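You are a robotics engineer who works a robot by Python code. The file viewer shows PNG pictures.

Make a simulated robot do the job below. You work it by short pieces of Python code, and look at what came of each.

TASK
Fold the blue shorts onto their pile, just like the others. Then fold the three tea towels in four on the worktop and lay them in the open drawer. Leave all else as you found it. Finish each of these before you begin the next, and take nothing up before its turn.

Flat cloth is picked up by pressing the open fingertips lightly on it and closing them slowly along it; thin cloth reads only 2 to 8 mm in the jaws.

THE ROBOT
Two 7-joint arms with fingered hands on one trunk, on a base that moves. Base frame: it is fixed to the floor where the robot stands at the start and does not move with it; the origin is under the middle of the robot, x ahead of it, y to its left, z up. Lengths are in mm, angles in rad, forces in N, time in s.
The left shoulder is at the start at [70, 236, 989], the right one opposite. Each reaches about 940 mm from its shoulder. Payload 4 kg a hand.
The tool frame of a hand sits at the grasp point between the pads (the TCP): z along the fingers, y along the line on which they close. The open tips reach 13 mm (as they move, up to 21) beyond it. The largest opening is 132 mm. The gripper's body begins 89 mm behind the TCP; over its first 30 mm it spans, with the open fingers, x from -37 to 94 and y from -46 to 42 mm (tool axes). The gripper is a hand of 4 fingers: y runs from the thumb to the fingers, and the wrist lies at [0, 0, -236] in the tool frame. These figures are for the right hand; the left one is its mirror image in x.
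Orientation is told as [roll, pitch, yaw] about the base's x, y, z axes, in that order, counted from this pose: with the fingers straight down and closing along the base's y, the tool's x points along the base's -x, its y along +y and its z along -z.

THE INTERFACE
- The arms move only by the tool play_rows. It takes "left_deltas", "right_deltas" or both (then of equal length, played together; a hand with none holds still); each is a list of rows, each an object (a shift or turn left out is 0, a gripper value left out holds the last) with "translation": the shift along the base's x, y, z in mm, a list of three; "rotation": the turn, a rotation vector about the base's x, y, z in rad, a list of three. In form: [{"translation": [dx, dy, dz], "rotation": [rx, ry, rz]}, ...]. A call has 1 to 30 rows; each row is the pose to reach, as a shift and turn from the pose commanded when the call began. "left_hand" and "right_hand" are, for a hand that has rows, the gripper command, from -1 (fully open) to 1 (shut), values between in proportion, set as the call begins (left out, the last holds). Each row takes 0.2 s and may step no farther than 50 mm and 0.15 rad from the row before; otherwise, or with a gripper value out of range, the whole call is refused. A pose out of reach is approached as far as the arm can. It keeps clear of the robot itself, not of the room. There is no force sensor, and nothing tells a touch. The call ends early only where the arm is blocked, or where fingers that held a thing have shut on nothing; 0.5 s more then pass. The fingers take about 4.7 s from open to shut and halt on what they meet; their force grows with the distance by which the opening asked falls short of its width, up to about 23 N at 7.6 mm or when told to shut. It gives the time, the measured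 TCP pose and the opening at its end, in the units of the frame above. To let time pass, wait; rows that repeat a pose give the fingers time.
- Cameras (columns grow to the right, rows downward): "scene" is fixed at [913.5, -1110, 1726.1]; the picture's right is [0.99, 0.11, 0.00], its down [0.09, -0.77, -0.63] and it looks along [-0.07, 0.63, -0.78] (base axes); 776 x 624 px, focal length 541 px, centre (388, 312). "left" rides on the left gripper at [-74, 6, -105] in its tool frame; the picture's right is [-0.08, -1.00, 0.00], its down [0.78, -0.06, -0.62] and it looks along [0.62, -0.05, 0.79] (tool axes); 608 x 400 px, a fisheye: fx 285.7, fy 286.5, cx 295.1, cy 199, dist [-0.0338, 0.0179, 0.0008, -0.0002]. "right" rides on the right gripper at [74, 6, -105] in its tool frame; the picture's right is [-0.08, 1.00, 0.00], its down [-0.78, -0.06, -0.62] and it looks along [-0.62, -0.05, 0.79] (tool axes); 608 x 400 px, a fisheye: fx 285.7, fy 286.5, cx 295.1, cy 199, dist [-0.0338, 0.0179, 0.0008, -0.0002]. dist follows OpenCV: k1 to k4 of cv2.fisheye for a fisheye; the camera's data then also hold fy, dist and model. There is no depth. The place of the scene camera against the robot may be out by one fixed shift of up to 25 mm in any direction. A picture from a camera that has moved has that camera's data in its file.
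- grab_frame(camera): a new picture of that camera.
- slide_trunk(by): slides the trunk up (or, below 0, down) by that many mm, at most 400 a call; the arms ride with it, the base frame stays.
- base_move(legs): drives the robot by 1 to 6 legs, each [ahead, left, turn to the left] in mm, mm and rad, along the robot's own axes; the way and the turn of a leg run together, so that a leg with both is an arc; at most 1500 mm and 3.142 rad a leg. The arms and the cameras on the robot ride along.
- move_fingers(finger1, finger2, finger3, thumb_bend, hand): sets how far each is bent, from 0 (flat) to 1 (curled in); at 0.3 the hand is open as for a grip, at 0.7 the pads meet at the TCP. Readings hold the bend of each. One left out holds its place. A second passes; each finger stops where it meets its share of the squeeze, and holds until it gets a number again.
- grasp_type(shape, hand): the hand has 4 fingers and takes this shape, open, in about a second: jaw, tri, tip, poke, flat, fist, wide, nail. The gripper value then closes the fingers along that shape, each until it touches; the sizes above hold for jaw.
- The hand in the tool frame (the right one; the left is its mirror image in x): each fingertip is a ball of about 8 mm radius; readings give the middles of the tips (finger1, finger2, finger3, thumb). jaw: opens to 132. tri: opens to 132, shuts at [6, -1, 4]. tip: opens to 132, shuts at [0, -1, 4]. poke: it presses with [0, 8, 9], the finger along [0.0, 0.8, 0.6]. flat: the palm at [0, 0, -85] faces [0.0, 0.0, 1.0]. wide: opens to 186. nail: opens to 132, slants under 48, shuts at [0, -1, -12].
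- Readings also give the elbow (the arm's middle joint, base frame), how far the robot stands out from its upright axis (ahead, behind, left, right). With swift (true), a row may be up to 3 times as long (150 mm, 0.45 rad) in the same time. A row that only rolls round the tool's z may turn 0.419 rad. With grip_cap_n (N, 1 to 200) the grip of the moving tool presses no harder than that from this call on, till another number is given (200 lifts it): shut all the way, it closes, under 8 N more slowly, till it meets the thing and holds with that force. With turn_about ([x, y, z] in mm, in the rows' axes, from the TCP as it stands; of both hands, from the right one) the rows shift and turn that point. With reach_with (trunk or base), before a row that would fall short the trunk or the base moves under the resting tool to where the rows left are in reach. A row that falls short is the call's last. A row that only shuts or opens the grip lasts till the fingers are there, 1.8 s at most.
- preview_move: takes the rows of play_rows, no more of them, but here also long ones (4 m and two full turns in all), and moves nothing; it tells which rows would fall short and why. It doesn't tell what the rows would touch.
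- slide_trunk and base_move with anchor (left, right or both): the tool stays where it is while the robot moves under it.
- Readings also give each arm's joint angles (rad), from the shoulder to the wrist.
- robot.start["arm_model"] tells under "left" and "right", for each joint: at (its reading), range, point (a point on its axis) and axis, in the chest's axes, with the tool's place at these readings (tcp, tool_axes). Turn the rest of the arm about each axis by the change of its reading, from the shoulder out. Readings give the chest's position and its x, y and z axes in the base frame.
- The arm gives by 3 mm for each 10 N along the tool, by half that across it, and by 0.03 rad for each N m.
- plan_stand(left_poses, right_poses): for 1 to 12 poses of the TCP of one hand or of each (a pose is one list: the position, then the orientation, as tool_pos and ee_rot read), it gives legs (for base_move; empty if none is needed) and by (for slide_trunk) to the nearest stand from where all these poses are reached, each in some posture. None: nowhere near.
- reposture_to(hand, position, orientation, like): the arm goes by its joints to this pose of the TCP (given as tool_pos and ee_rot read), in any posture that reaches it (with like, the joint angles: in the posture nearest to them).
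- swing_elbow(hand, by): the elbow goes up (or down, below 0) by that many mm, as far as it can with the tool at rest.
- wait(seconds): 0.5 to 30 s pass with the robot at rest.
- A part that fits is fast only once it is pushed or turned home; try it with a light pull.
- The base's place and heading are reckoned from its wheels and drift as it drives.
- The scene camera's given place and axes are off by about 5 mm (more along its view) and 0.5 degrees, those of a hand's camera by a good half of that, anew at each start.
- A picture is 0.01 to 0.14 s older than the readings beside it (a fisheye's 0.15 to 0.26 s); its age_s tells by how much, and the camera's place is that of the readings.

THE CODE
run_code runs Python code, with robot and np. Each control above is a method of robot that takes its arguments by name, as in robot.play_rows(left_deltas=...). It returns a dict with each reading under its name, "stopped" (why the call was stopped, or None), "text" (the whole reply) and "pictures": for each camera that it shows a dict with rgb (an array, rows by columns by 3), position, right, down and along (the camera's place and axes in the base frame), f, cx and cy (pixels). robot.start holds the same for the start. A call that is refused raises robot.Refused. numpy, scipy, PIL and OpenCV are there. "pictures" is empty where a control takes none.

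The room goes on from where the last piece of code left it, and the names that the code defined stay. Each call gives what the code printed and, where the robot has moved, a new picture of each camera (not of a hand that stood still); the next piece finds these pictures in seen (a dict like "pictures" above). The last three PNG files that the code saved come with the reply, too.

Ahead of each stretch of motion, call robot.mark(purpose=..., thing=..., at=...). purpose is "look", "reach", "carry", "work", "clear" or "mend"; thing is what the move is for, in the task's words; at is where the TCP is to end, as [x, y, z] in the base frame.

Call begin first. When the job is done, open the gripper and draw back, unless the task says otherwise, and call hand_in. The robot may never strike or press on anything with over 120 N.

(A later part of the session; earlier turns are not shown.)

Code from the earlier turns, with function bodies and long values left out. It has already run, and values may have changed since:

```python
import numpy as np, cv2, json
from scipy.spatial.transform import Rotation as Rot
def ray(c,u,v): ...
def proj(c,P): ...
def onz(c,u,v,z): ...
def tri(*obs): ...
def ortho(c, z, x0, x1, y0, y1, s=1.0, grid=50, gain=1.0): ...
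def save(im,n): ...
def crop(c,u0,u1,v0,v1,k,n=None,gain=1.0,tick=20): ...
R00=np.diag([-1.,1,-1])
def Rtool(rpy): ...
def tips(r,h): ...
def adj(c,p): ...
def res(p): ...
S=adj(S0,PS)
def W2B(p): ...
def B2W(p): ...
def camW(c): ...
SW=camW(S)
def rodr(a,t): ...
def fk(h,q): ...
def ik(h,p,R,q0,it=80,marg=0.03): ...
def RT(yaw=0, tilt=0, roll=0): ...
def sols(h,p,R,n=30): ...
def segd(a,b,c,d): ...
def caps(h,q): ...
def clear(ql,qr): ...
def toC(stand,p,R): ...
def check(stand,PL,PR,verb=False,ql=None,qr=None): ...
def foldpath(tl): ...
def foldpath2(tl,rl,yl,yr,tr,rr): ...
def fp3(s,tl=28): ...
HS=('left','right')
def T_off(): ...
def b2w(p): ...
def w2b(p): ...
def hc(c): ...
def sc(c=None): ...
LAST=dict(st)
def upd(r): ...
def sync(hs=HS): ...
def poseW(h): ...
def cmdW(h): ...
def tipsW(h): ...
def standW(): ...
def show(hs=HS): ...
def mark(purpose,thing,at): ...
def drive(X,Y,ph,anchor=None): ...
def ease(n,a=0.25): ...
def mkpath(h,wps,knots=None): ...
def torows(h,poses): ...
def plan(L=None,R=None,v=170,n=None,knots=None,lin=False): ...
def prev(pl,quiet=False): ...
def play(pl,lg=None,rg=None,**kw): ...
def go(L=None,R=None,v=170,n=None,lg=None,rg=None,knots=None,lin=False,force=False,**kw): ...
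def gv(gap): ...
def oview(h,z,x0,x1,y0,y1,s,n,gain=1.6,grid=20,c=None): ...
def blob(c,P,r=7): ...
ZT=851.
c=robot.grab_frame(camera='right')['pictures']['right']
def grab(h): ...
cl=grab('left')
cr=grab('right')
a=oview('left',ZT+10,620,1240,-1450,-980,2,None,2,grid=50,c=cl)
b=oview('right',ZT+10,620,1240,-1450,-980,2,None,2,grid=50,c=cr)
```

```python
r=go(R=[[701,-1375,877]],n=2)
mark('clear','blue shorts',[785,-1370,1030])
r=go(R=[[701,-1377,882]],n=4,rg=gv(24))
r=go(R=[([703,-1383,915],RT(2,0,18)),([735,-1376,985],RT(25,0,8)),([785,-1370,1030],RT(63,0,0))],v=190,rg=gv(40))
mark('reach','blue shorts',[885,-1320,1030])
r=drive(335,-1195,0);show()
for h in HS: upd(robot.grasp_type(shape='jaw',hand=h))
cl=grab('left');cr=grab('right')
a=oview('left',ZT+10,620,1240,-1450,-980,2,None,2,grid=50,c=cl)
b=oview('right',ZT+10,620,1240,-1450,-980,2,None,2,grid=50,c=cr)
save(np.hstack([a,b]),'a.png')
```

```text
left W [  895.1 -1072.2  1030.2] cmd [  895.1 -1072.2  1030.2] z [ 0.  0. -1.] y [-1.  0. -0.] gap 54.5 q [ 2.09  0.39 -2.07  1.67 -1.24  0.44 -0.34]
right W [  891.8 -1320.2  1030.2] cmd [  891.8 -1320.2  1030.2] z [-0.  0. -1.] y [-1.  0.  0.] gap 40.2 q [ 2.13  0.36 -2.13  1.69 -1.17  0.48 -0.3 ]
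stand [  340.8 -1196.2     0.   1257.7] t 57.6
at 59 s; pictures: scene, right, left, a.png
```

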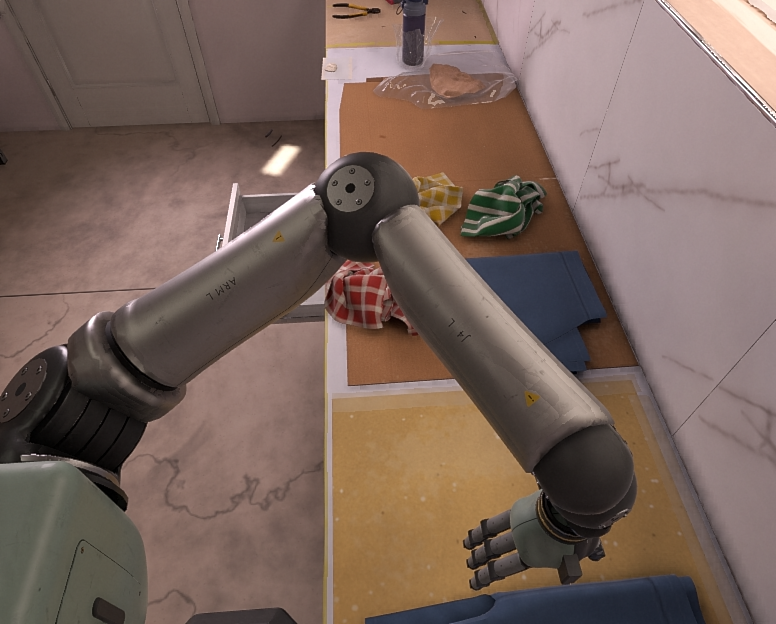

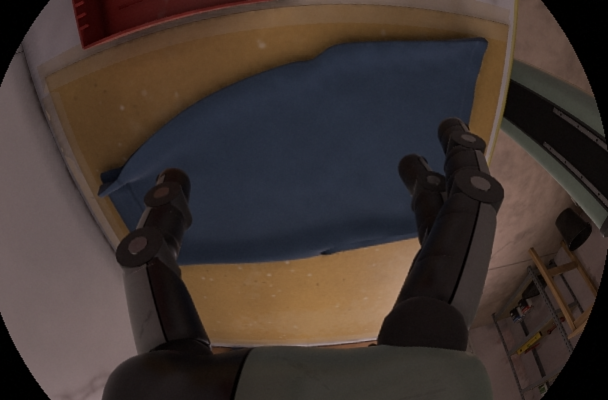

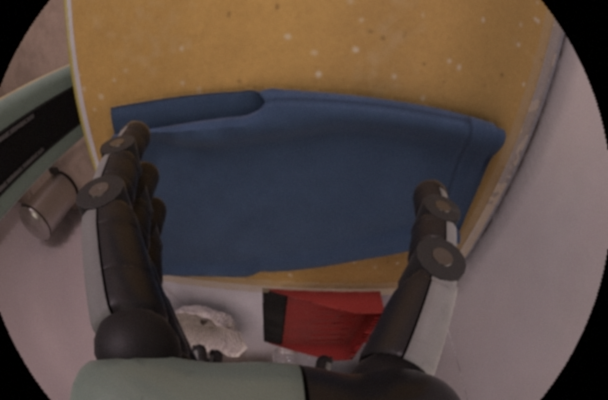

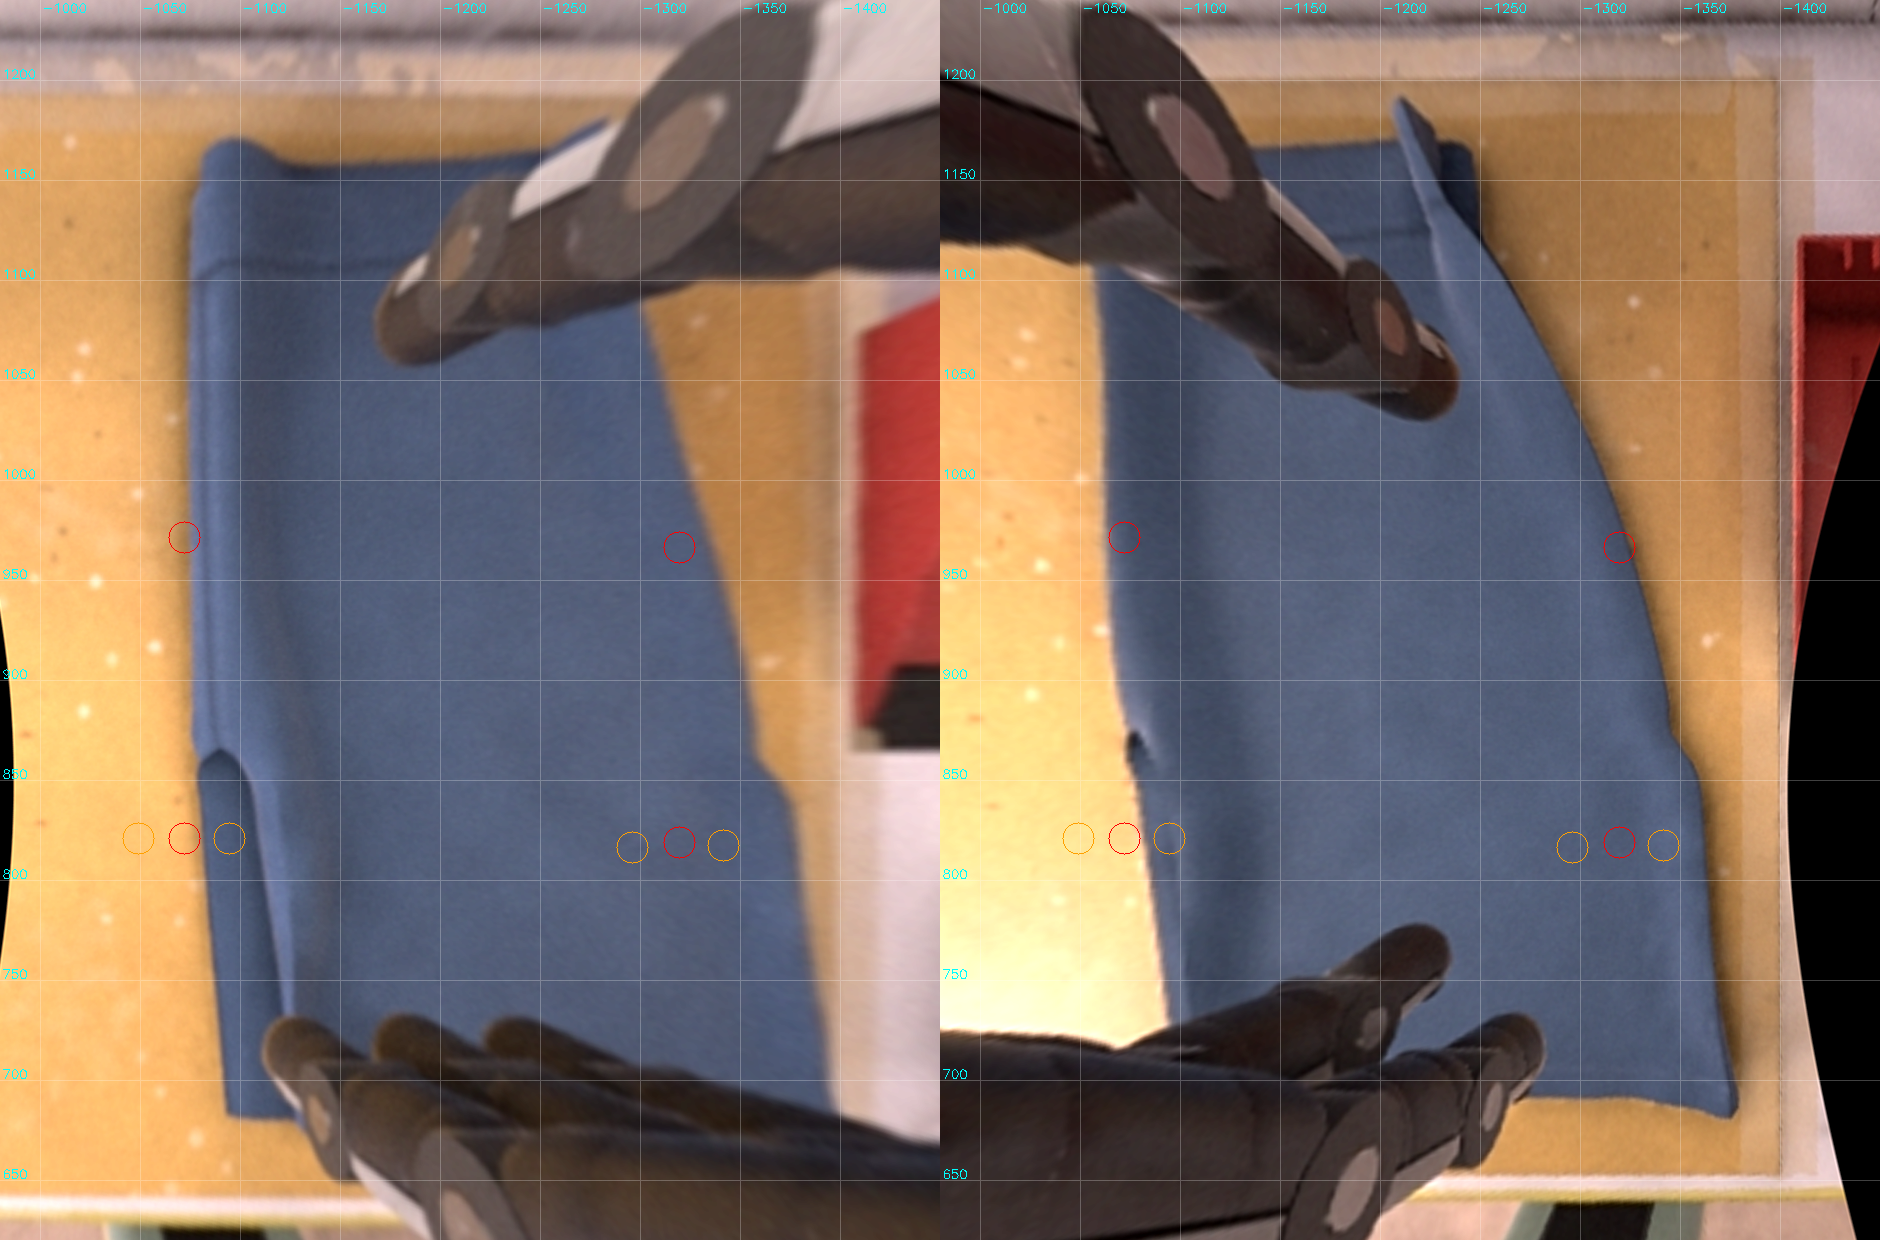

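```python
mark('reach','blue shorts',[899,-1317,872])
r=go([([897,-1094,930],RT(90)),([896,-1098,872],RT(90))],[([898,-1317,930],RT(90)),([899,-1316,872],RT(90))],n=15,lg=gv(62),rg=gv(62))
show()
for h in HS: print(LAST[h+'_fingertips'],LAST[h+'_bend'])
```

```text
left W [  895.6 -1097.7   872.9] cmd [  896. -1098.   872.] z [ 0.  0. -1.] y [-1.  0. -0.] gap 62.1 q [ 1.8   0.29 -2.16  1.57 -1.05  0.21 -0.3 ]
right W [  898.8 -1315.4   873.2] cmd [  899. -1316.   872.] z [-0.  0. -1.] y [-1.  0.  0.] gap 62.1 q [ 1.8   0.32 -2.17  1.57 -1.05  0.22 -0.33]
stand [  340.7 -1196.3     0.   1258.6] t 62.9
[[-22.5, 38.8, 4.6], [0.0, 38.4, 4.9], [23.4, 38.8, 4.3], [0.4, -40.9, 3.9]] [0.51, 0.51, 0.51, 0.51]
[[23.9, 39.1, 4.7], [-0.3, 39.3, 4.9], [-22.6, 38.6, 4.3], [-0.3, -40.8, 2.8]] [0.51, 0.51, 0.51, 0.51]
at 63 s; pictures: scene, right, left
```

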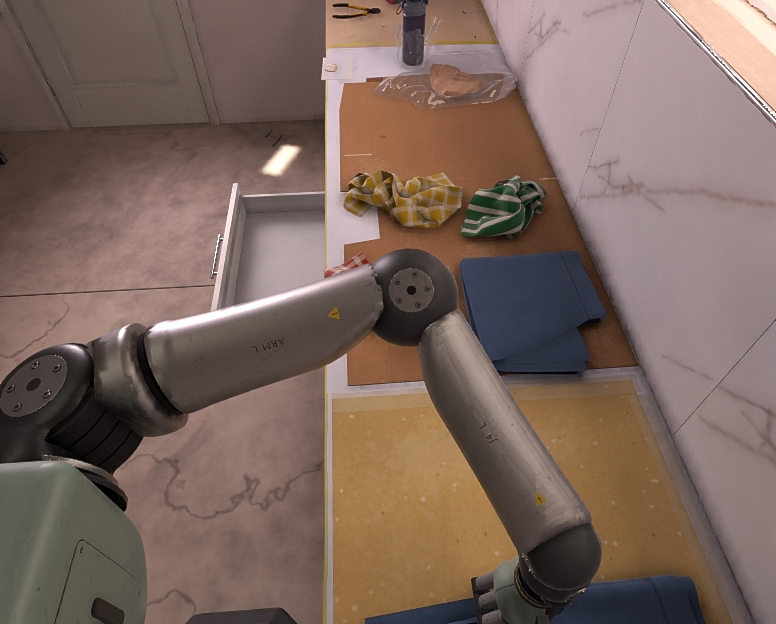

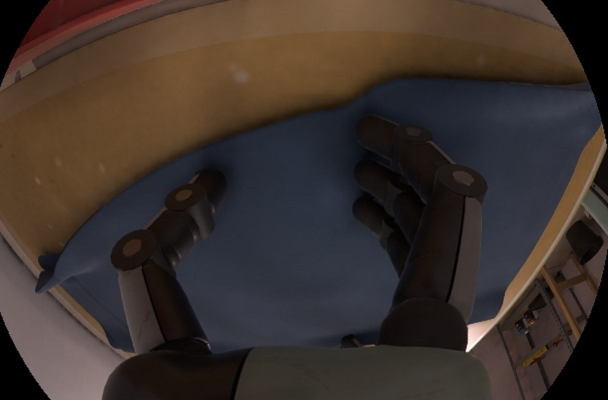

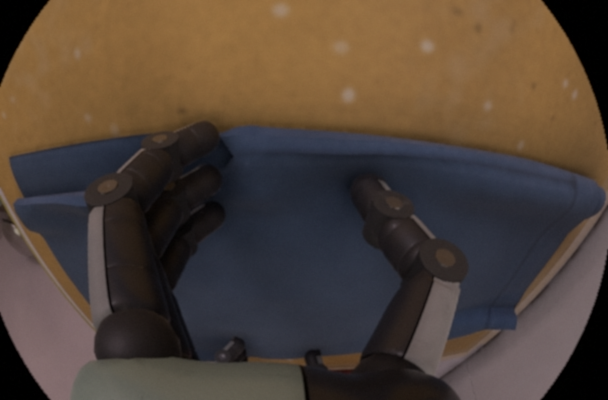

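```python
mark('work','blue shorts',[899,-1316,869])
r=go([[896,-1098,868.5]],[[899,-1316,868.5]],n=2)
r=go([[896,-1098,868.5]],[[899,-1316,868.5]],n=9,lg=1,rg=1)
show()
for h in HS: print(LAST[h+'_fingertips'],LAST[h+'_bend'])
crop(grab('right'),170,430,80,280,5,'a.png',2.4,10)
crop(grab('left'),170,430,80,280,5,'b.png',2.2,10)
```

```text
left W [  894.8 -1098.3   871.4] cmd [  896.  -1098.    868.5] z [ 0. -0. -1.] y [-1.  0. -0.] gap 4.6 q [ 1.79  0.29 -2.16  1.56 -1.04  0.21 -0.3 ]
right W [  898.9 -1314.2   873. ] cmd [  899.  -1316.    868.5] z [ 0.  0. -1.] y [-1. -0. -0.] gap 5.4 q [ 1.8   0.32 -2.16  1.57 -1.04  0.21 -0.33]
stand [  340.7 -1196.3     0.   1258.6] t 69.5
[[-23.0, -0.5, 5.1], [-0.3, 4.9, 5.6], [23.6, 1.9, 4.1], [-0.1, -19.1, 3.4]] [0.73, 0.71, 0.73, 0.64]
[[23.4, 3.9, 4.0], [0.0, 12.1, 4.4], [-23.0, 6.5, 4.8], [-0.6, -10.6, 3.2]] [0.72, 0.68, 0.71, 0.68]
at 70 s; pictures: scene, right, left, a.png, b.png
```

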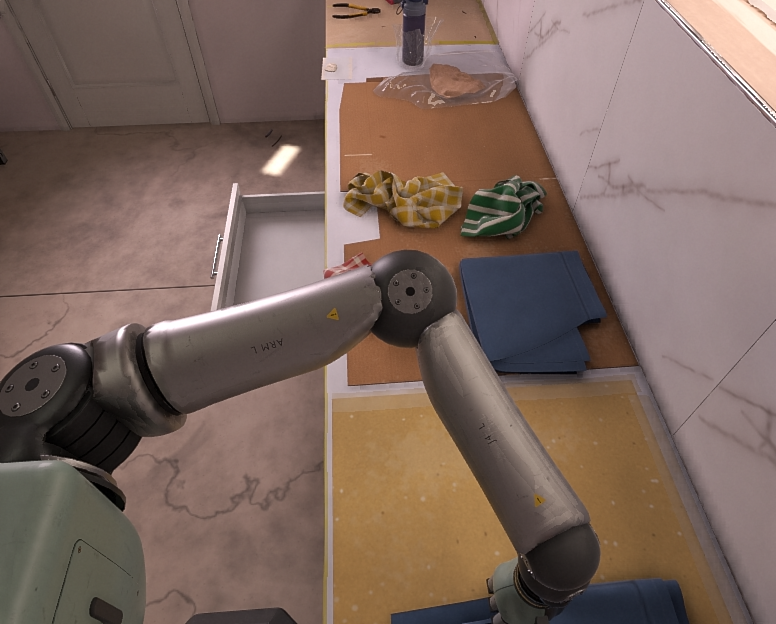

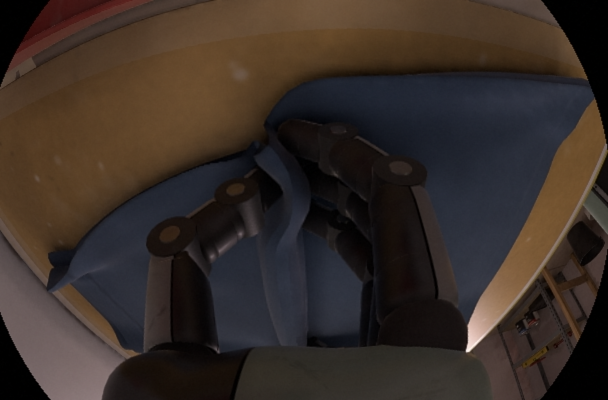

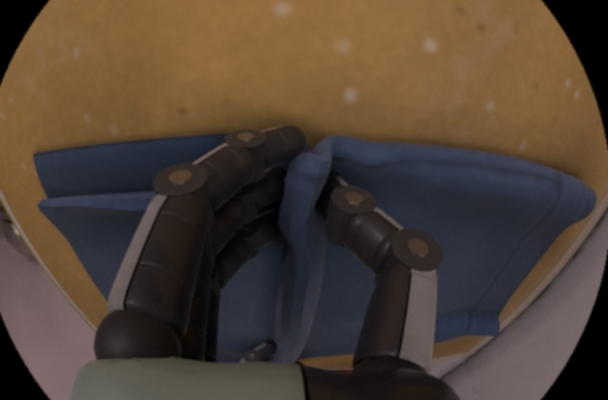

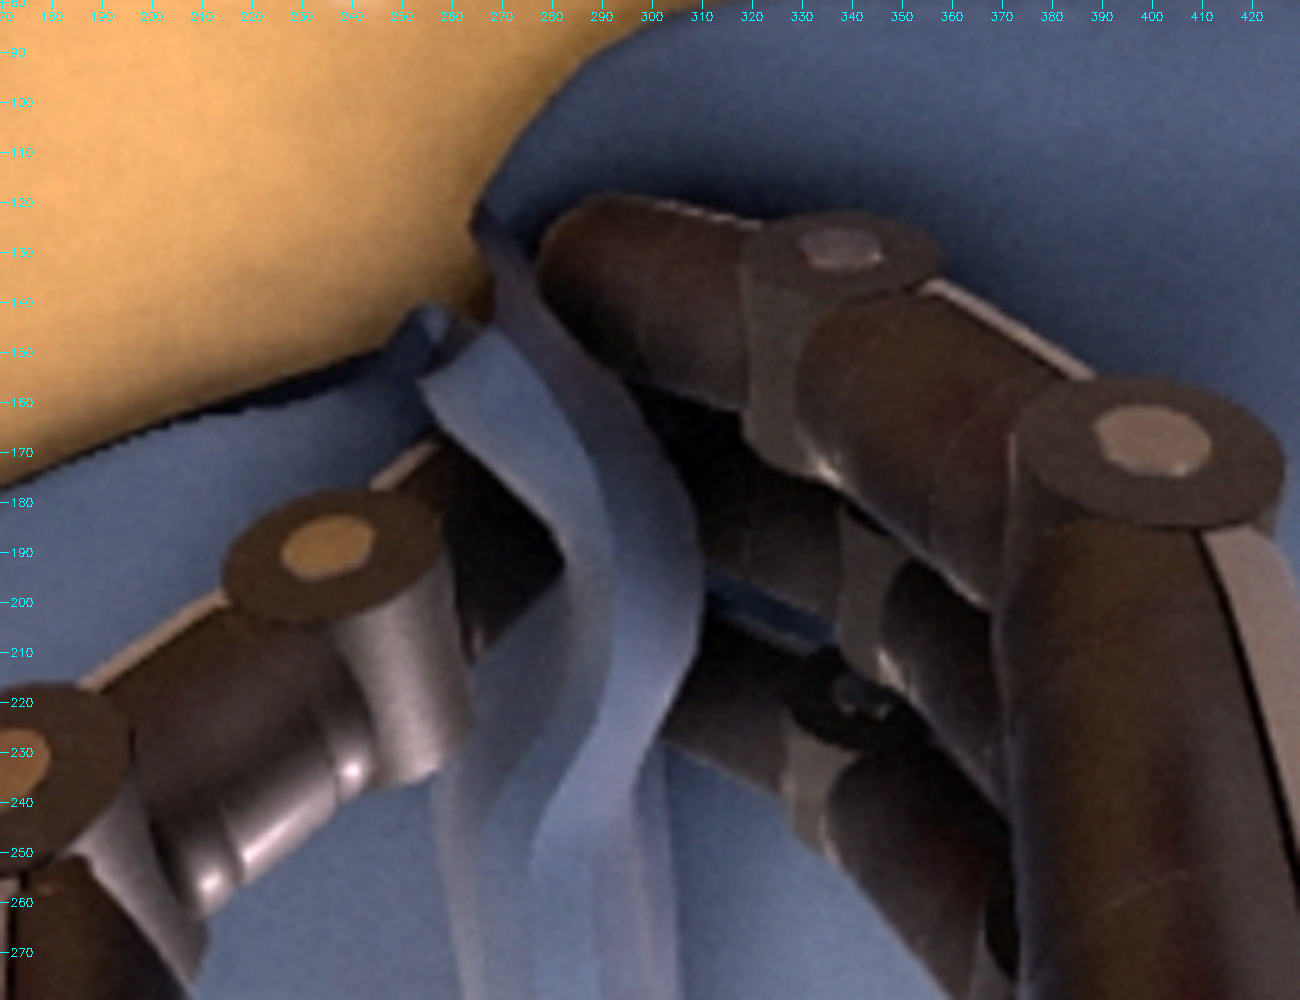

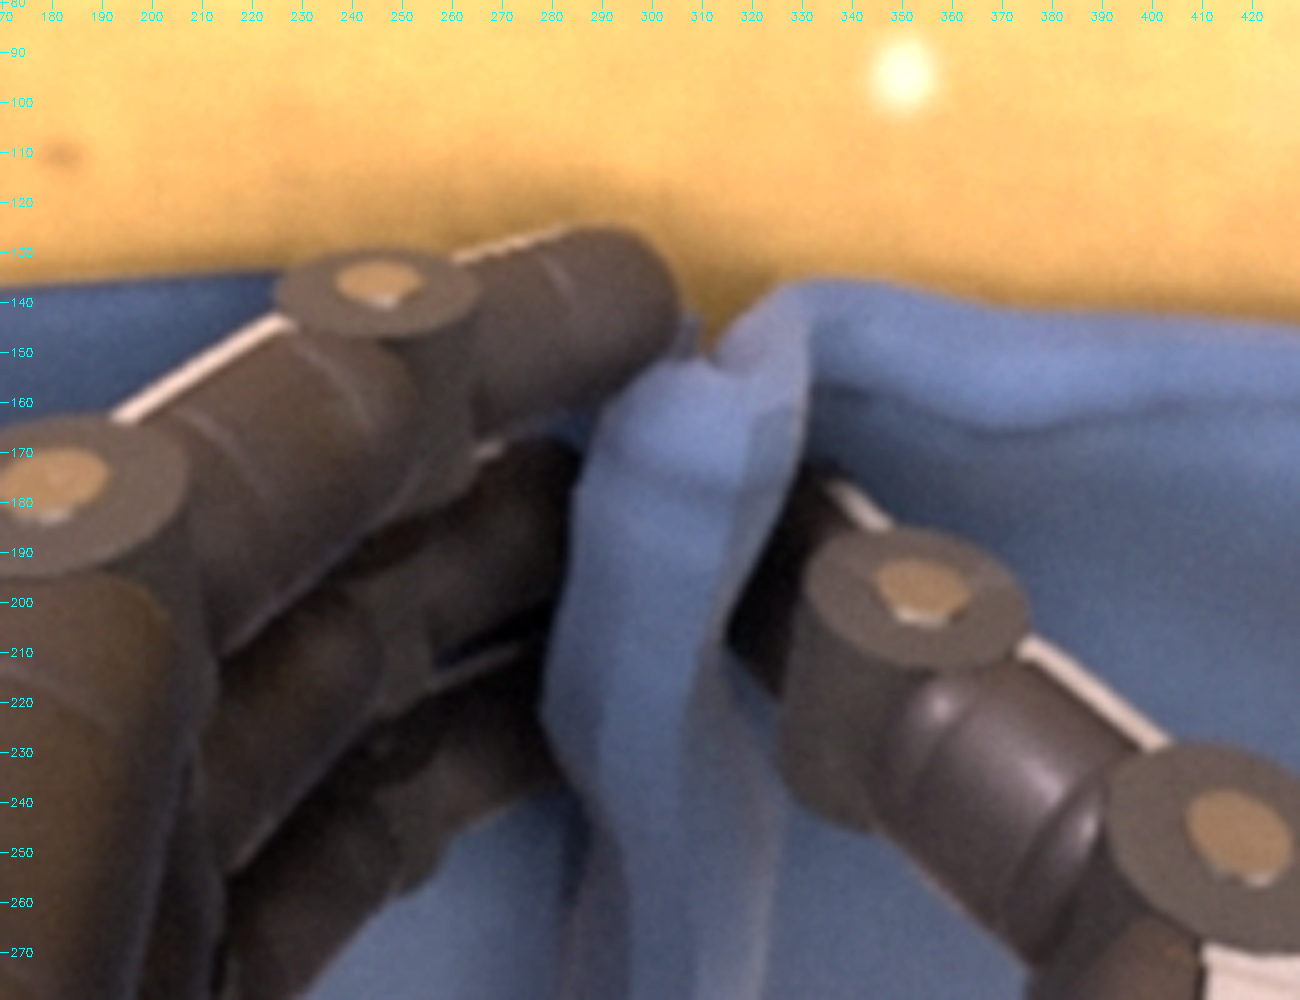

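```python
mark('carry','blue shorts',[960,-1317,1160])
r=go([[896,-1097,990]],[[899,-1317,990]],v=110)
show()
```

```text
left W [  895.9 -1097.1   990.7] cmd [  896. -1097.   990.] z [ 0.  0. -1.] y [-1.  0. -0.] gap 4.6 q [ 2.01  0.33 -2.08  1.64 -1.19  0.38 -0.3 ]
right W [  899.  -1315.8   990.1] cmd [  899. -1317.   990.] z [ 0.  0. -1.] y [-1. -0. -0.] gap 4.9 q [ 2.01  0.37 -2.09  1.65 -1.19  0.38 -0.32]
stand [  340.7 -1196.3     0.   1257.7] t 71.4
at 72 s; pictures: scene, right, left
```

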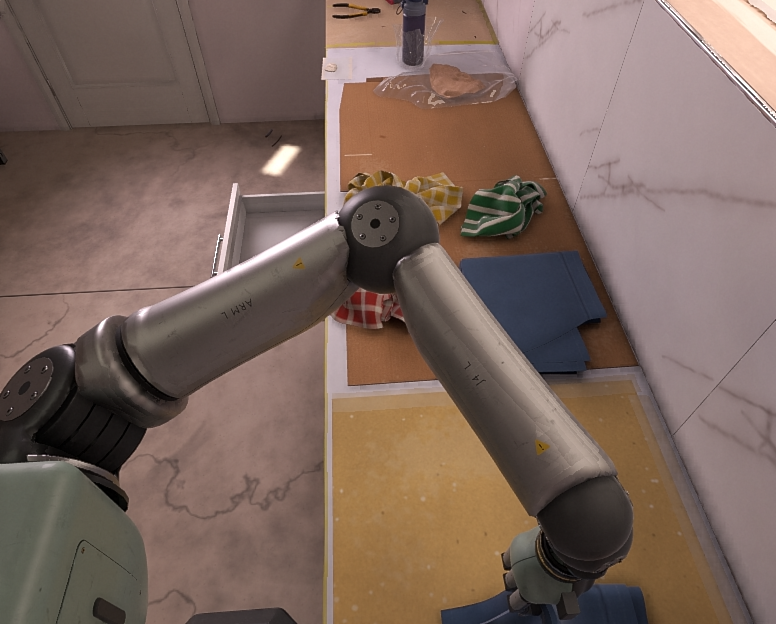

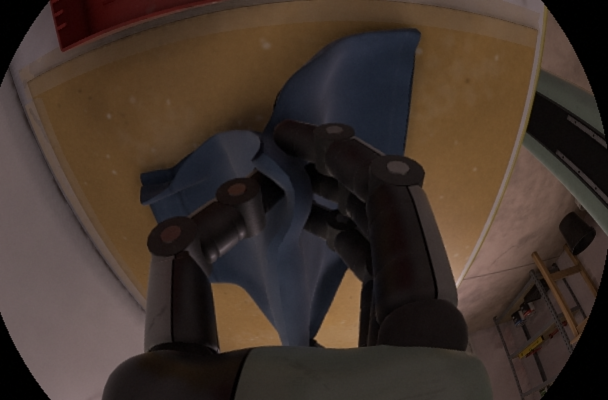

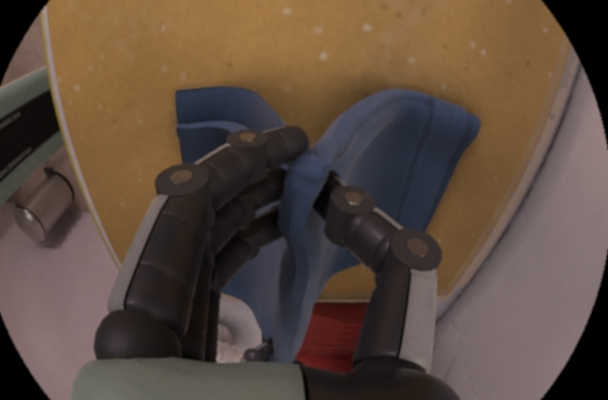

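```python
mark('carry','blue shorts',[1080,-648,1170])
r=go([([900,-1097,1100],RT(90)),([965,-1097,1165],RT(0,10)@np.linalg.inv(R00)@RT(90)),([1075,-1097,1175],RT(0,25)@np.linalg.inv(R00)@RT(90))],
     [([903,-1317,1100],RT(90)),([968,-1317,1165],RT(0,10)@np.linalg.inv(R00)@RT(90)),([1078,-1317,1175],RT(0,25)@np.linalg.inv(R00)@RT(90))],v=130)
def RL(yaw=0,fx=0,fy=0):
    # yaw first, then lean the fingers towards +X by fx and towards +Y by fy (worktop axes)
    return Rot.from_euler('x',fy,degrees=True).as_matrix()@Rot.from_euler('y',-fx,degrees=True).as_matrix()@RT(yaw)
r=drive(341,-530,0)
show()
```

```text
left W [1069.9 -425.  1174.6] cmd [1069.9 -425.  1174.6] z [ 0.42  0.   -0.91] y [-0.91 -0.01 -0.42] gap 4.6 q [ 2.22  0.16 -2.16  1.18 -1.12  0.4  -0.53]
right W [1076.7 -642.4 1174.9] cmd [1076.7 -642.4 1174.9] z [ 0.42  0.01 -0.91] y [-0.91 -0.02 -0.42] gap 4.6 q [ 2.22  0.19 -2.17  1.18 -1.12  0.4  -0.56]
stand [ 3.3550e+02 -5.3420e+02  8.0000e-01  1.2586e+03] t 79.1
at 79 s; pictures: scene, right, left
```

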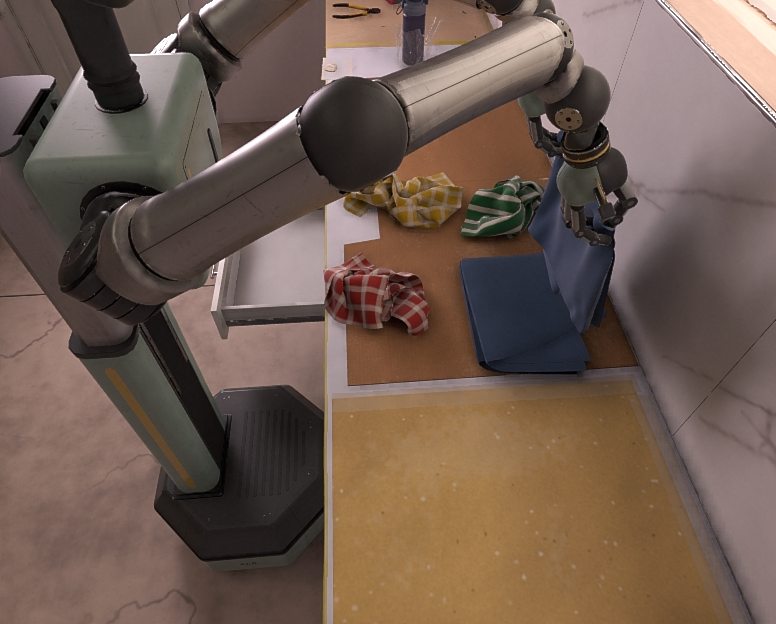

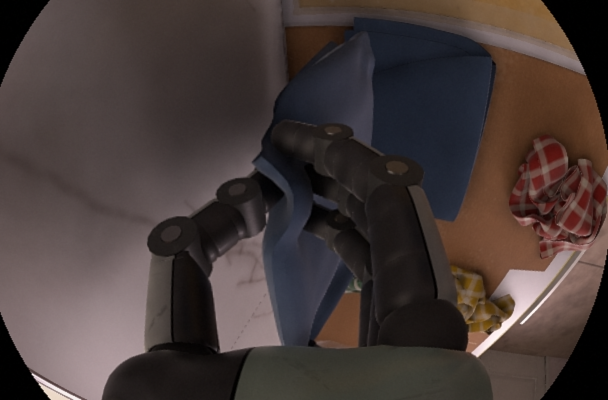

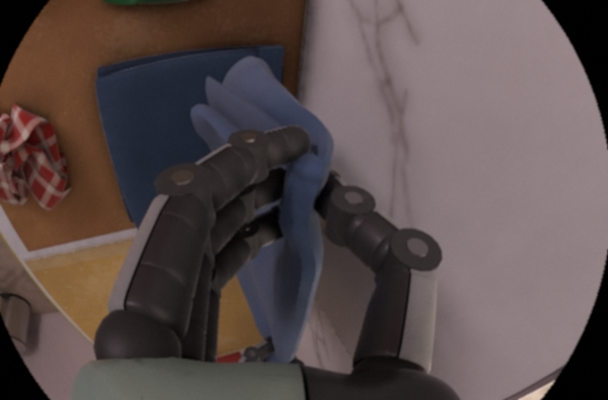

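```python
np.set_printoptions(suppress=True,linewidth=160)
P5={k:dict(v) for k,v in seen.items()}
crop(seen['scene'],440,660,100,390,4,'a.png',2.2,20)
crop(seen['left'],80,350,20,260,5,'b.png',2,10)
crop(seen['right'],250,520,0,240,5,'c.png',2.4,10)
print(proj(SW,tipsW('right')).round(),proj(SW,tipsW('left')).round())
```

```text
[[608. 240.]
 [596. 234.]
 [595. 222.]
 [611. 226.]] [[559. 140.]
 [558. 149.]
 [564. 156.]
 [572. 143.]]
at 79 s; pictures: a.png, b.png, c.png
```

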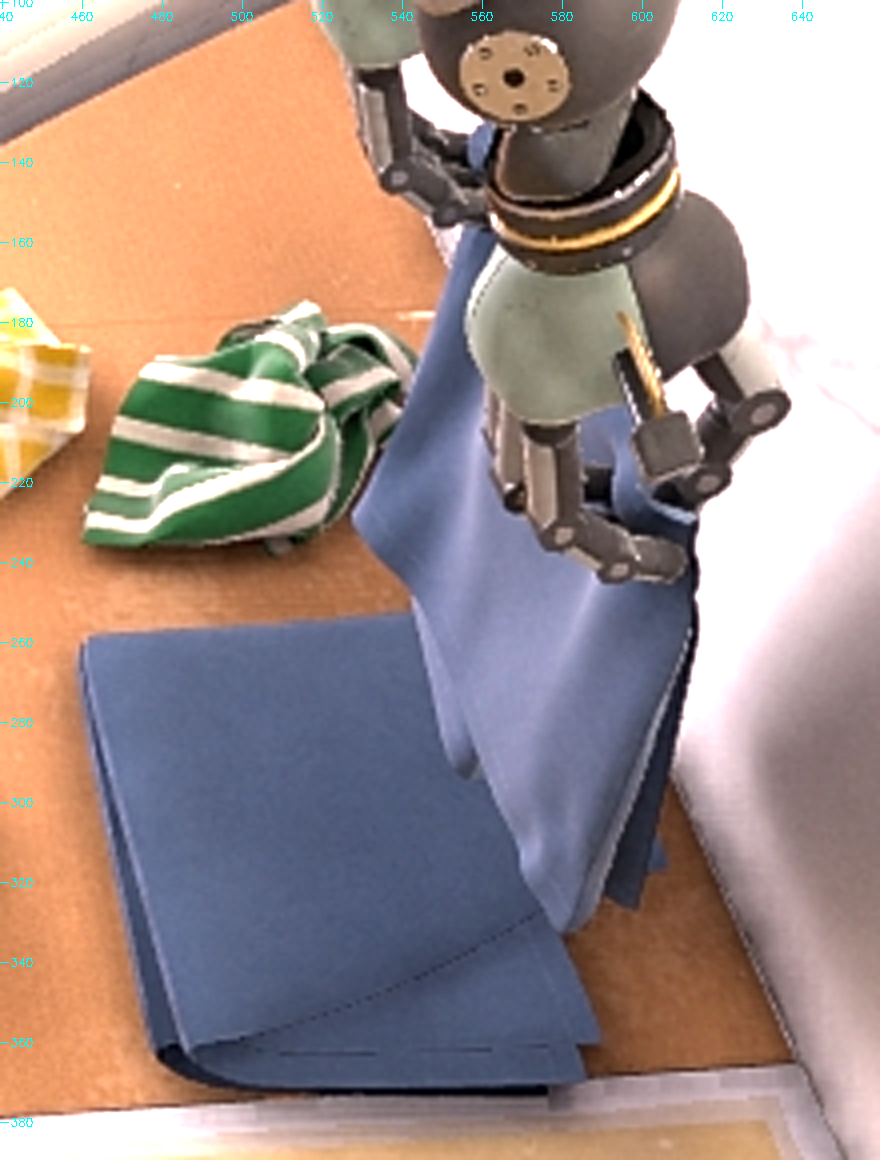

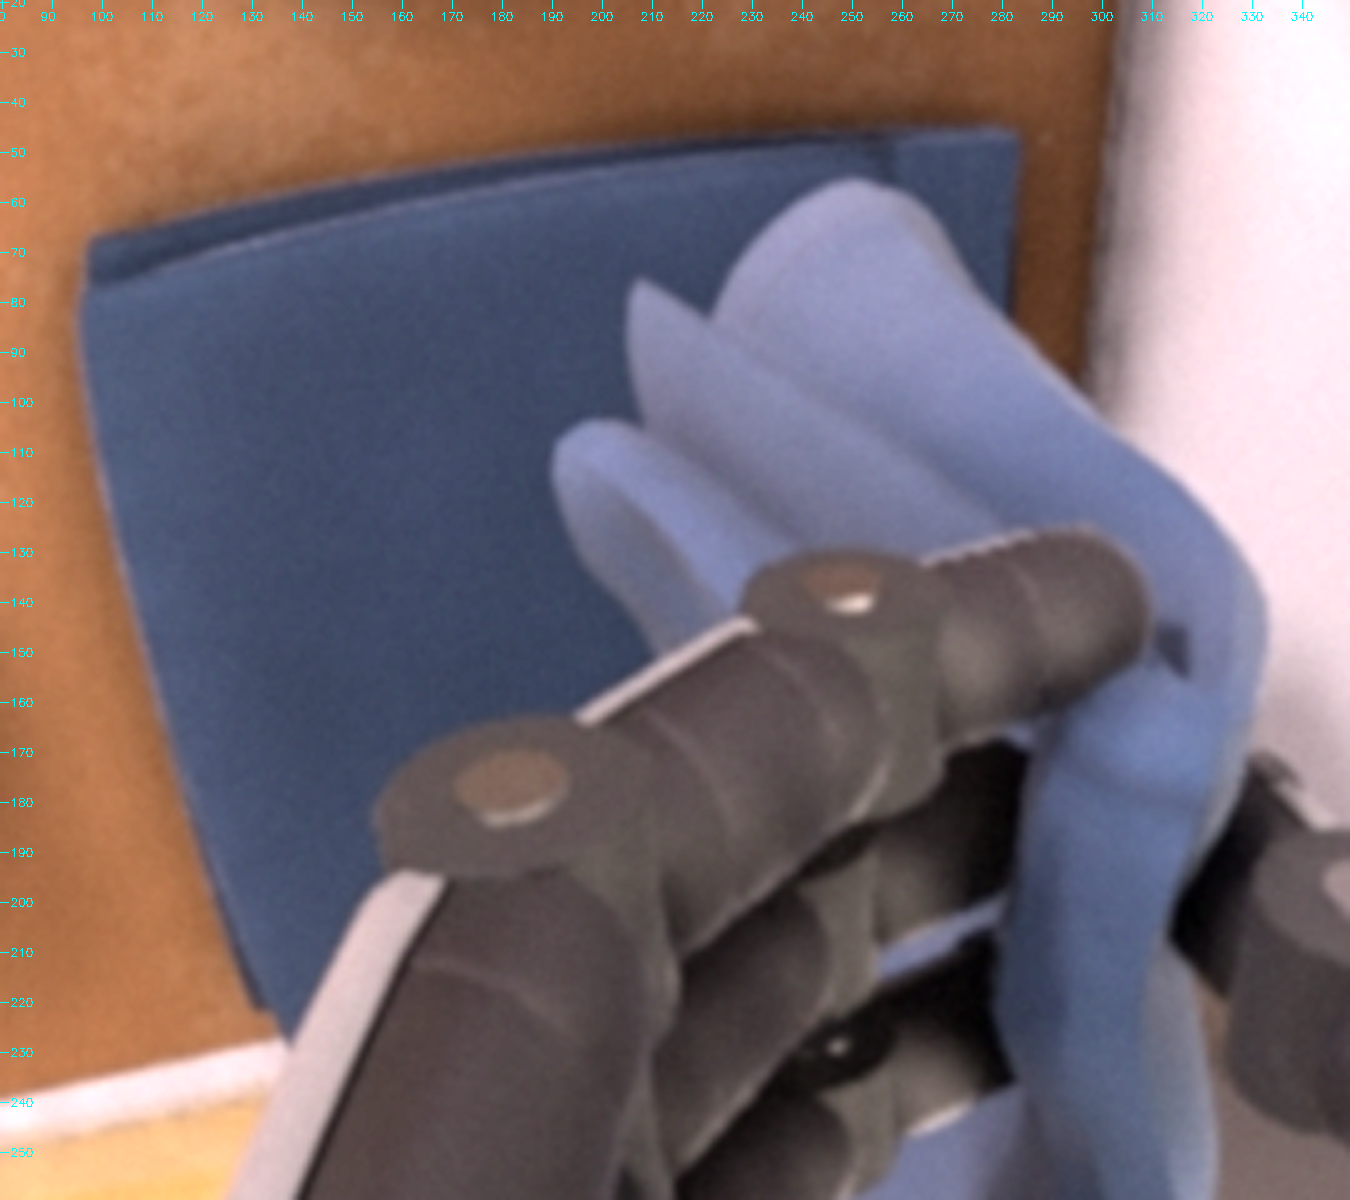

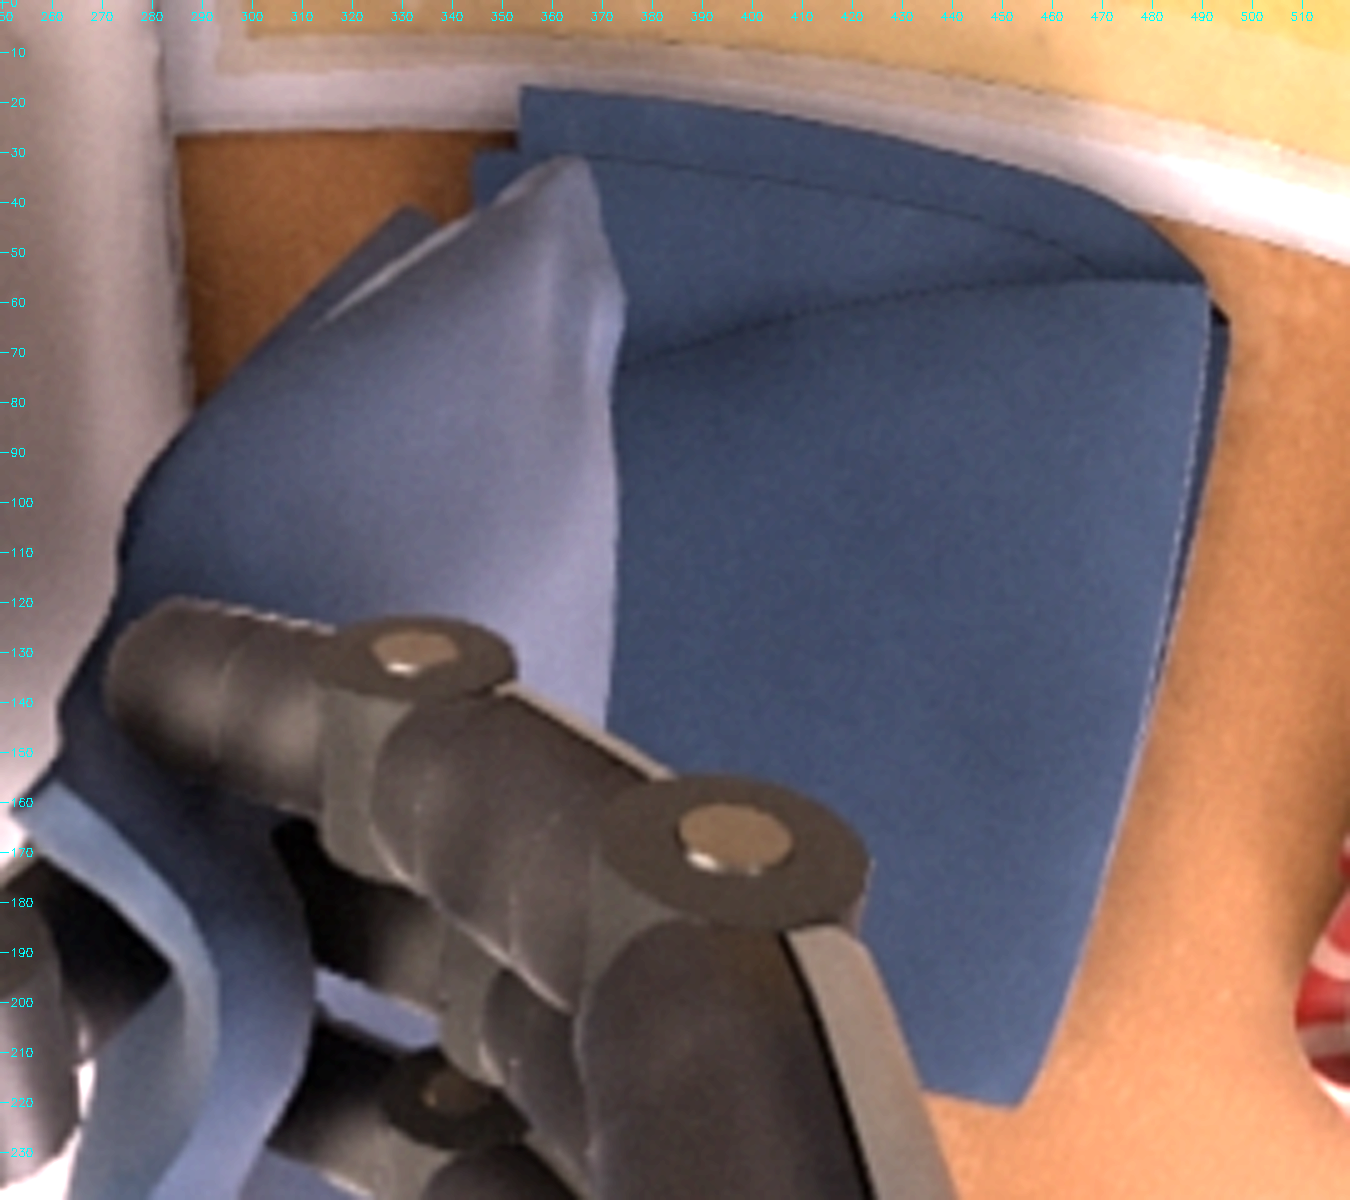

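```python
l,rr_,s_=hc(P5['left']),hc(P5['right']),sc(P5['scene'])
print('brown corner scene',onz(s_,640,367,ZT),'right',onz(rr_,285,26,ZT))
print('pile near-left',tri((l,97,79),(rr_,453,221)),tri((l,97,79),(rr_,453,221),(s_,461,259)))
print('pile near-right',tri((rr_,490.5,57),(s_,486,362.5)))
print('pile far-left',tri((l,283,47),(S and SW,577,250)))
print('pile hem',tri((rr_,354,17),(s_,586,369.5)))
print('waist corner',tri((rr_,331,41),(s_,599,326.5)))
print('hem outer',tri((rr_,364,31),(s_,581,333)))
print('hem inner',tri((l,193,108),(s_,528,229)))
print('waist centre',tri((l,248,56),(s_,556,293)))
oview('left',878,850,1240,-760,-300,2.5,'a.png',1.8,grid=50)
oview('right',878,850,1240,-760,-300,2.5,'b.png',2,grid=50)
```

```text
brown corner scene [1233.81535671 -692.26900322  851.        ] right [1240.14671547 -687.84451808  851.        ]
pile near-left (array([ 932. , -416.5,  895.5]), [4.1, 4.1]) (array([ 928.4, -414.9,  890.9]), [3.0, 6.8, 5.2])
pile near-right (array([ 935.1, -674.3,  868.7]), [3.1, 3.1])
pile far-left (array([1183.1, -403.9,  888.8]), [1.5, 1.5])
pile hem (array([1123. , -701.6,  867.9]), [3.5, 3.5])
waist corner (array([1123.5, -677.7,  971. ]), [2.8, 2.8])
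hem outer (array([1087.6, -690.3,  971.2]), [3.4, 3.4])
hem inner (array([1043.1, -444.6,  997.3]), [0.4, 0.4])
waist centre (array([1158.8, -434.1,  781.6]), [3.4, 3.4])
at 79 s; pictures: a.png, b.png
```

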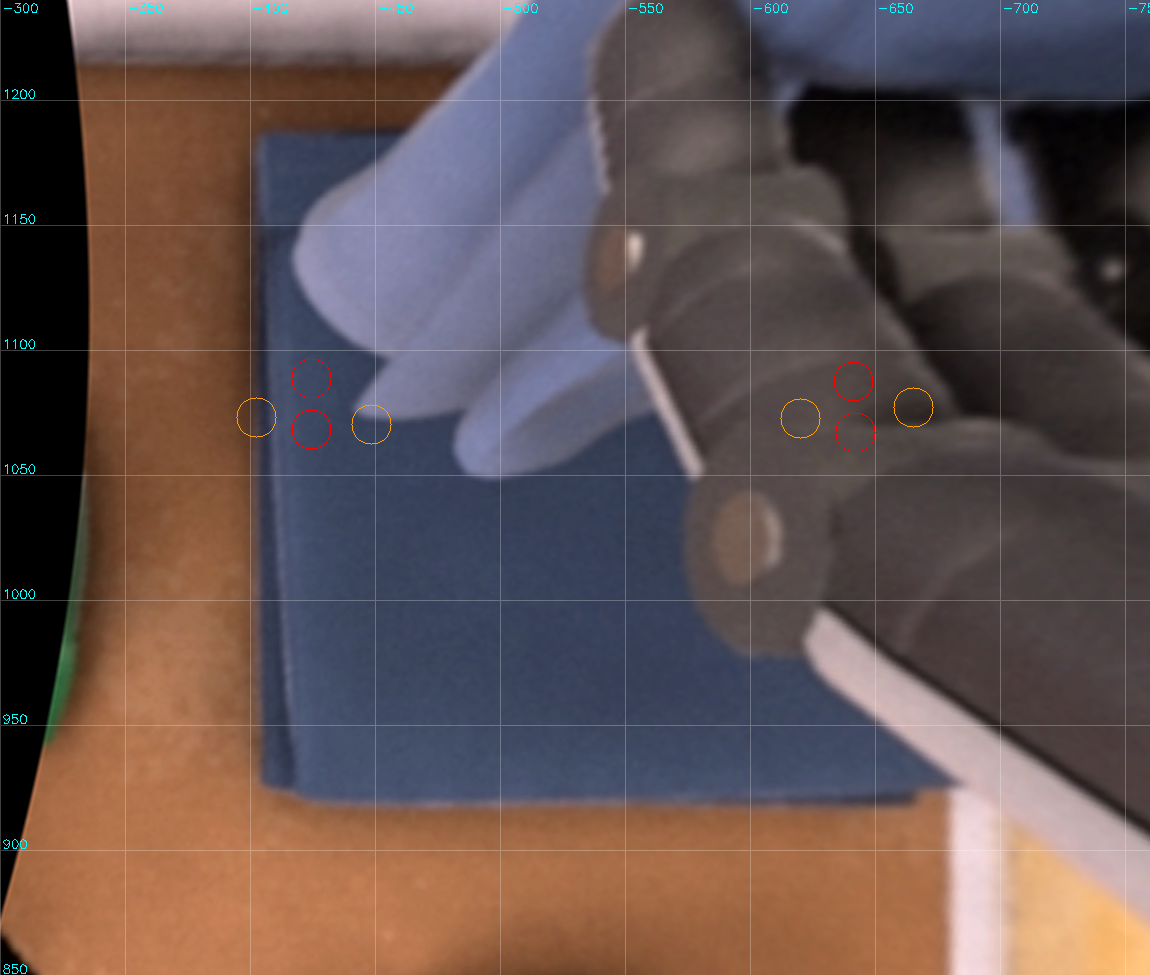

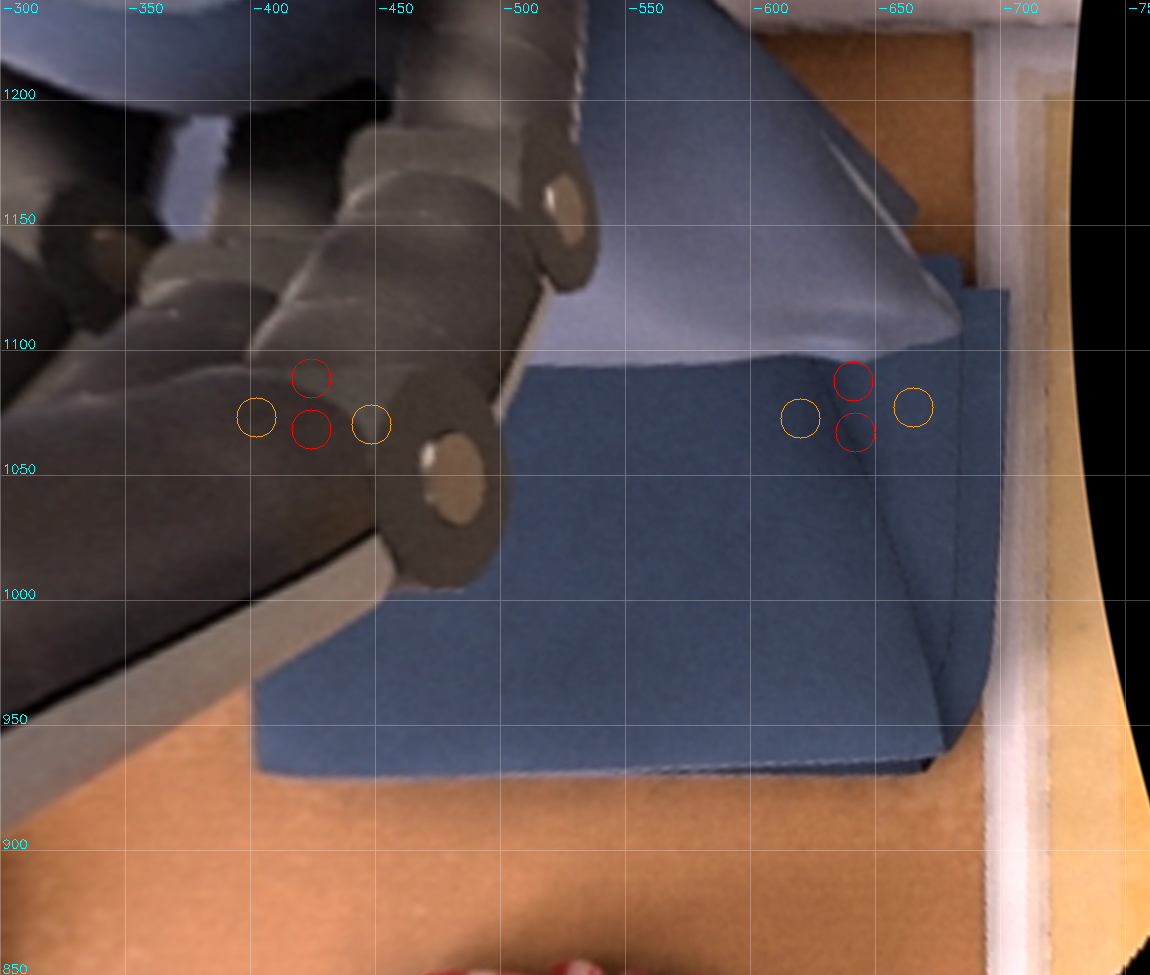

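```python
mark('carry','blue shorts',[950,-644,902])
wp=[(1140,1160,27),(1158,1122,28),(1128,1078,30),(1068,1040,33)]
r=go([([x-9,-424,z],RL(90,t)) for x,z,t in wp],[([x,-644,z],RL(90,t)) for x,z,t in wp],v=90)
show()
crop(grab('scene'),420,660,100,390,4,'a.png',2.2,20)
```

```text
left W [1059.  -423.9 1039.8] cmd [1059. -424. 1040.] z [ 0.54  0.   -0.84] y [-0.84 -0.   -0.54] gap 4.3 q [ 2.01  0.31 -2.12  1.51 -0.97 -0.09 -0.38]
right W [1067.3 -641.7 1040.4] cmd [1068. -644. 1040.] z [ 0.55  0.   -0.84] y [-0.84 -0.   -0.55] gap 4.6 q [ 1.98  0.35 -2.07  1.49 -1.01 -0.12 -0.41]
stand [ 335.5 -534.     0.8 1257.9] t 83.4
at 84 s; pictures: scene, right, left, a.png
```

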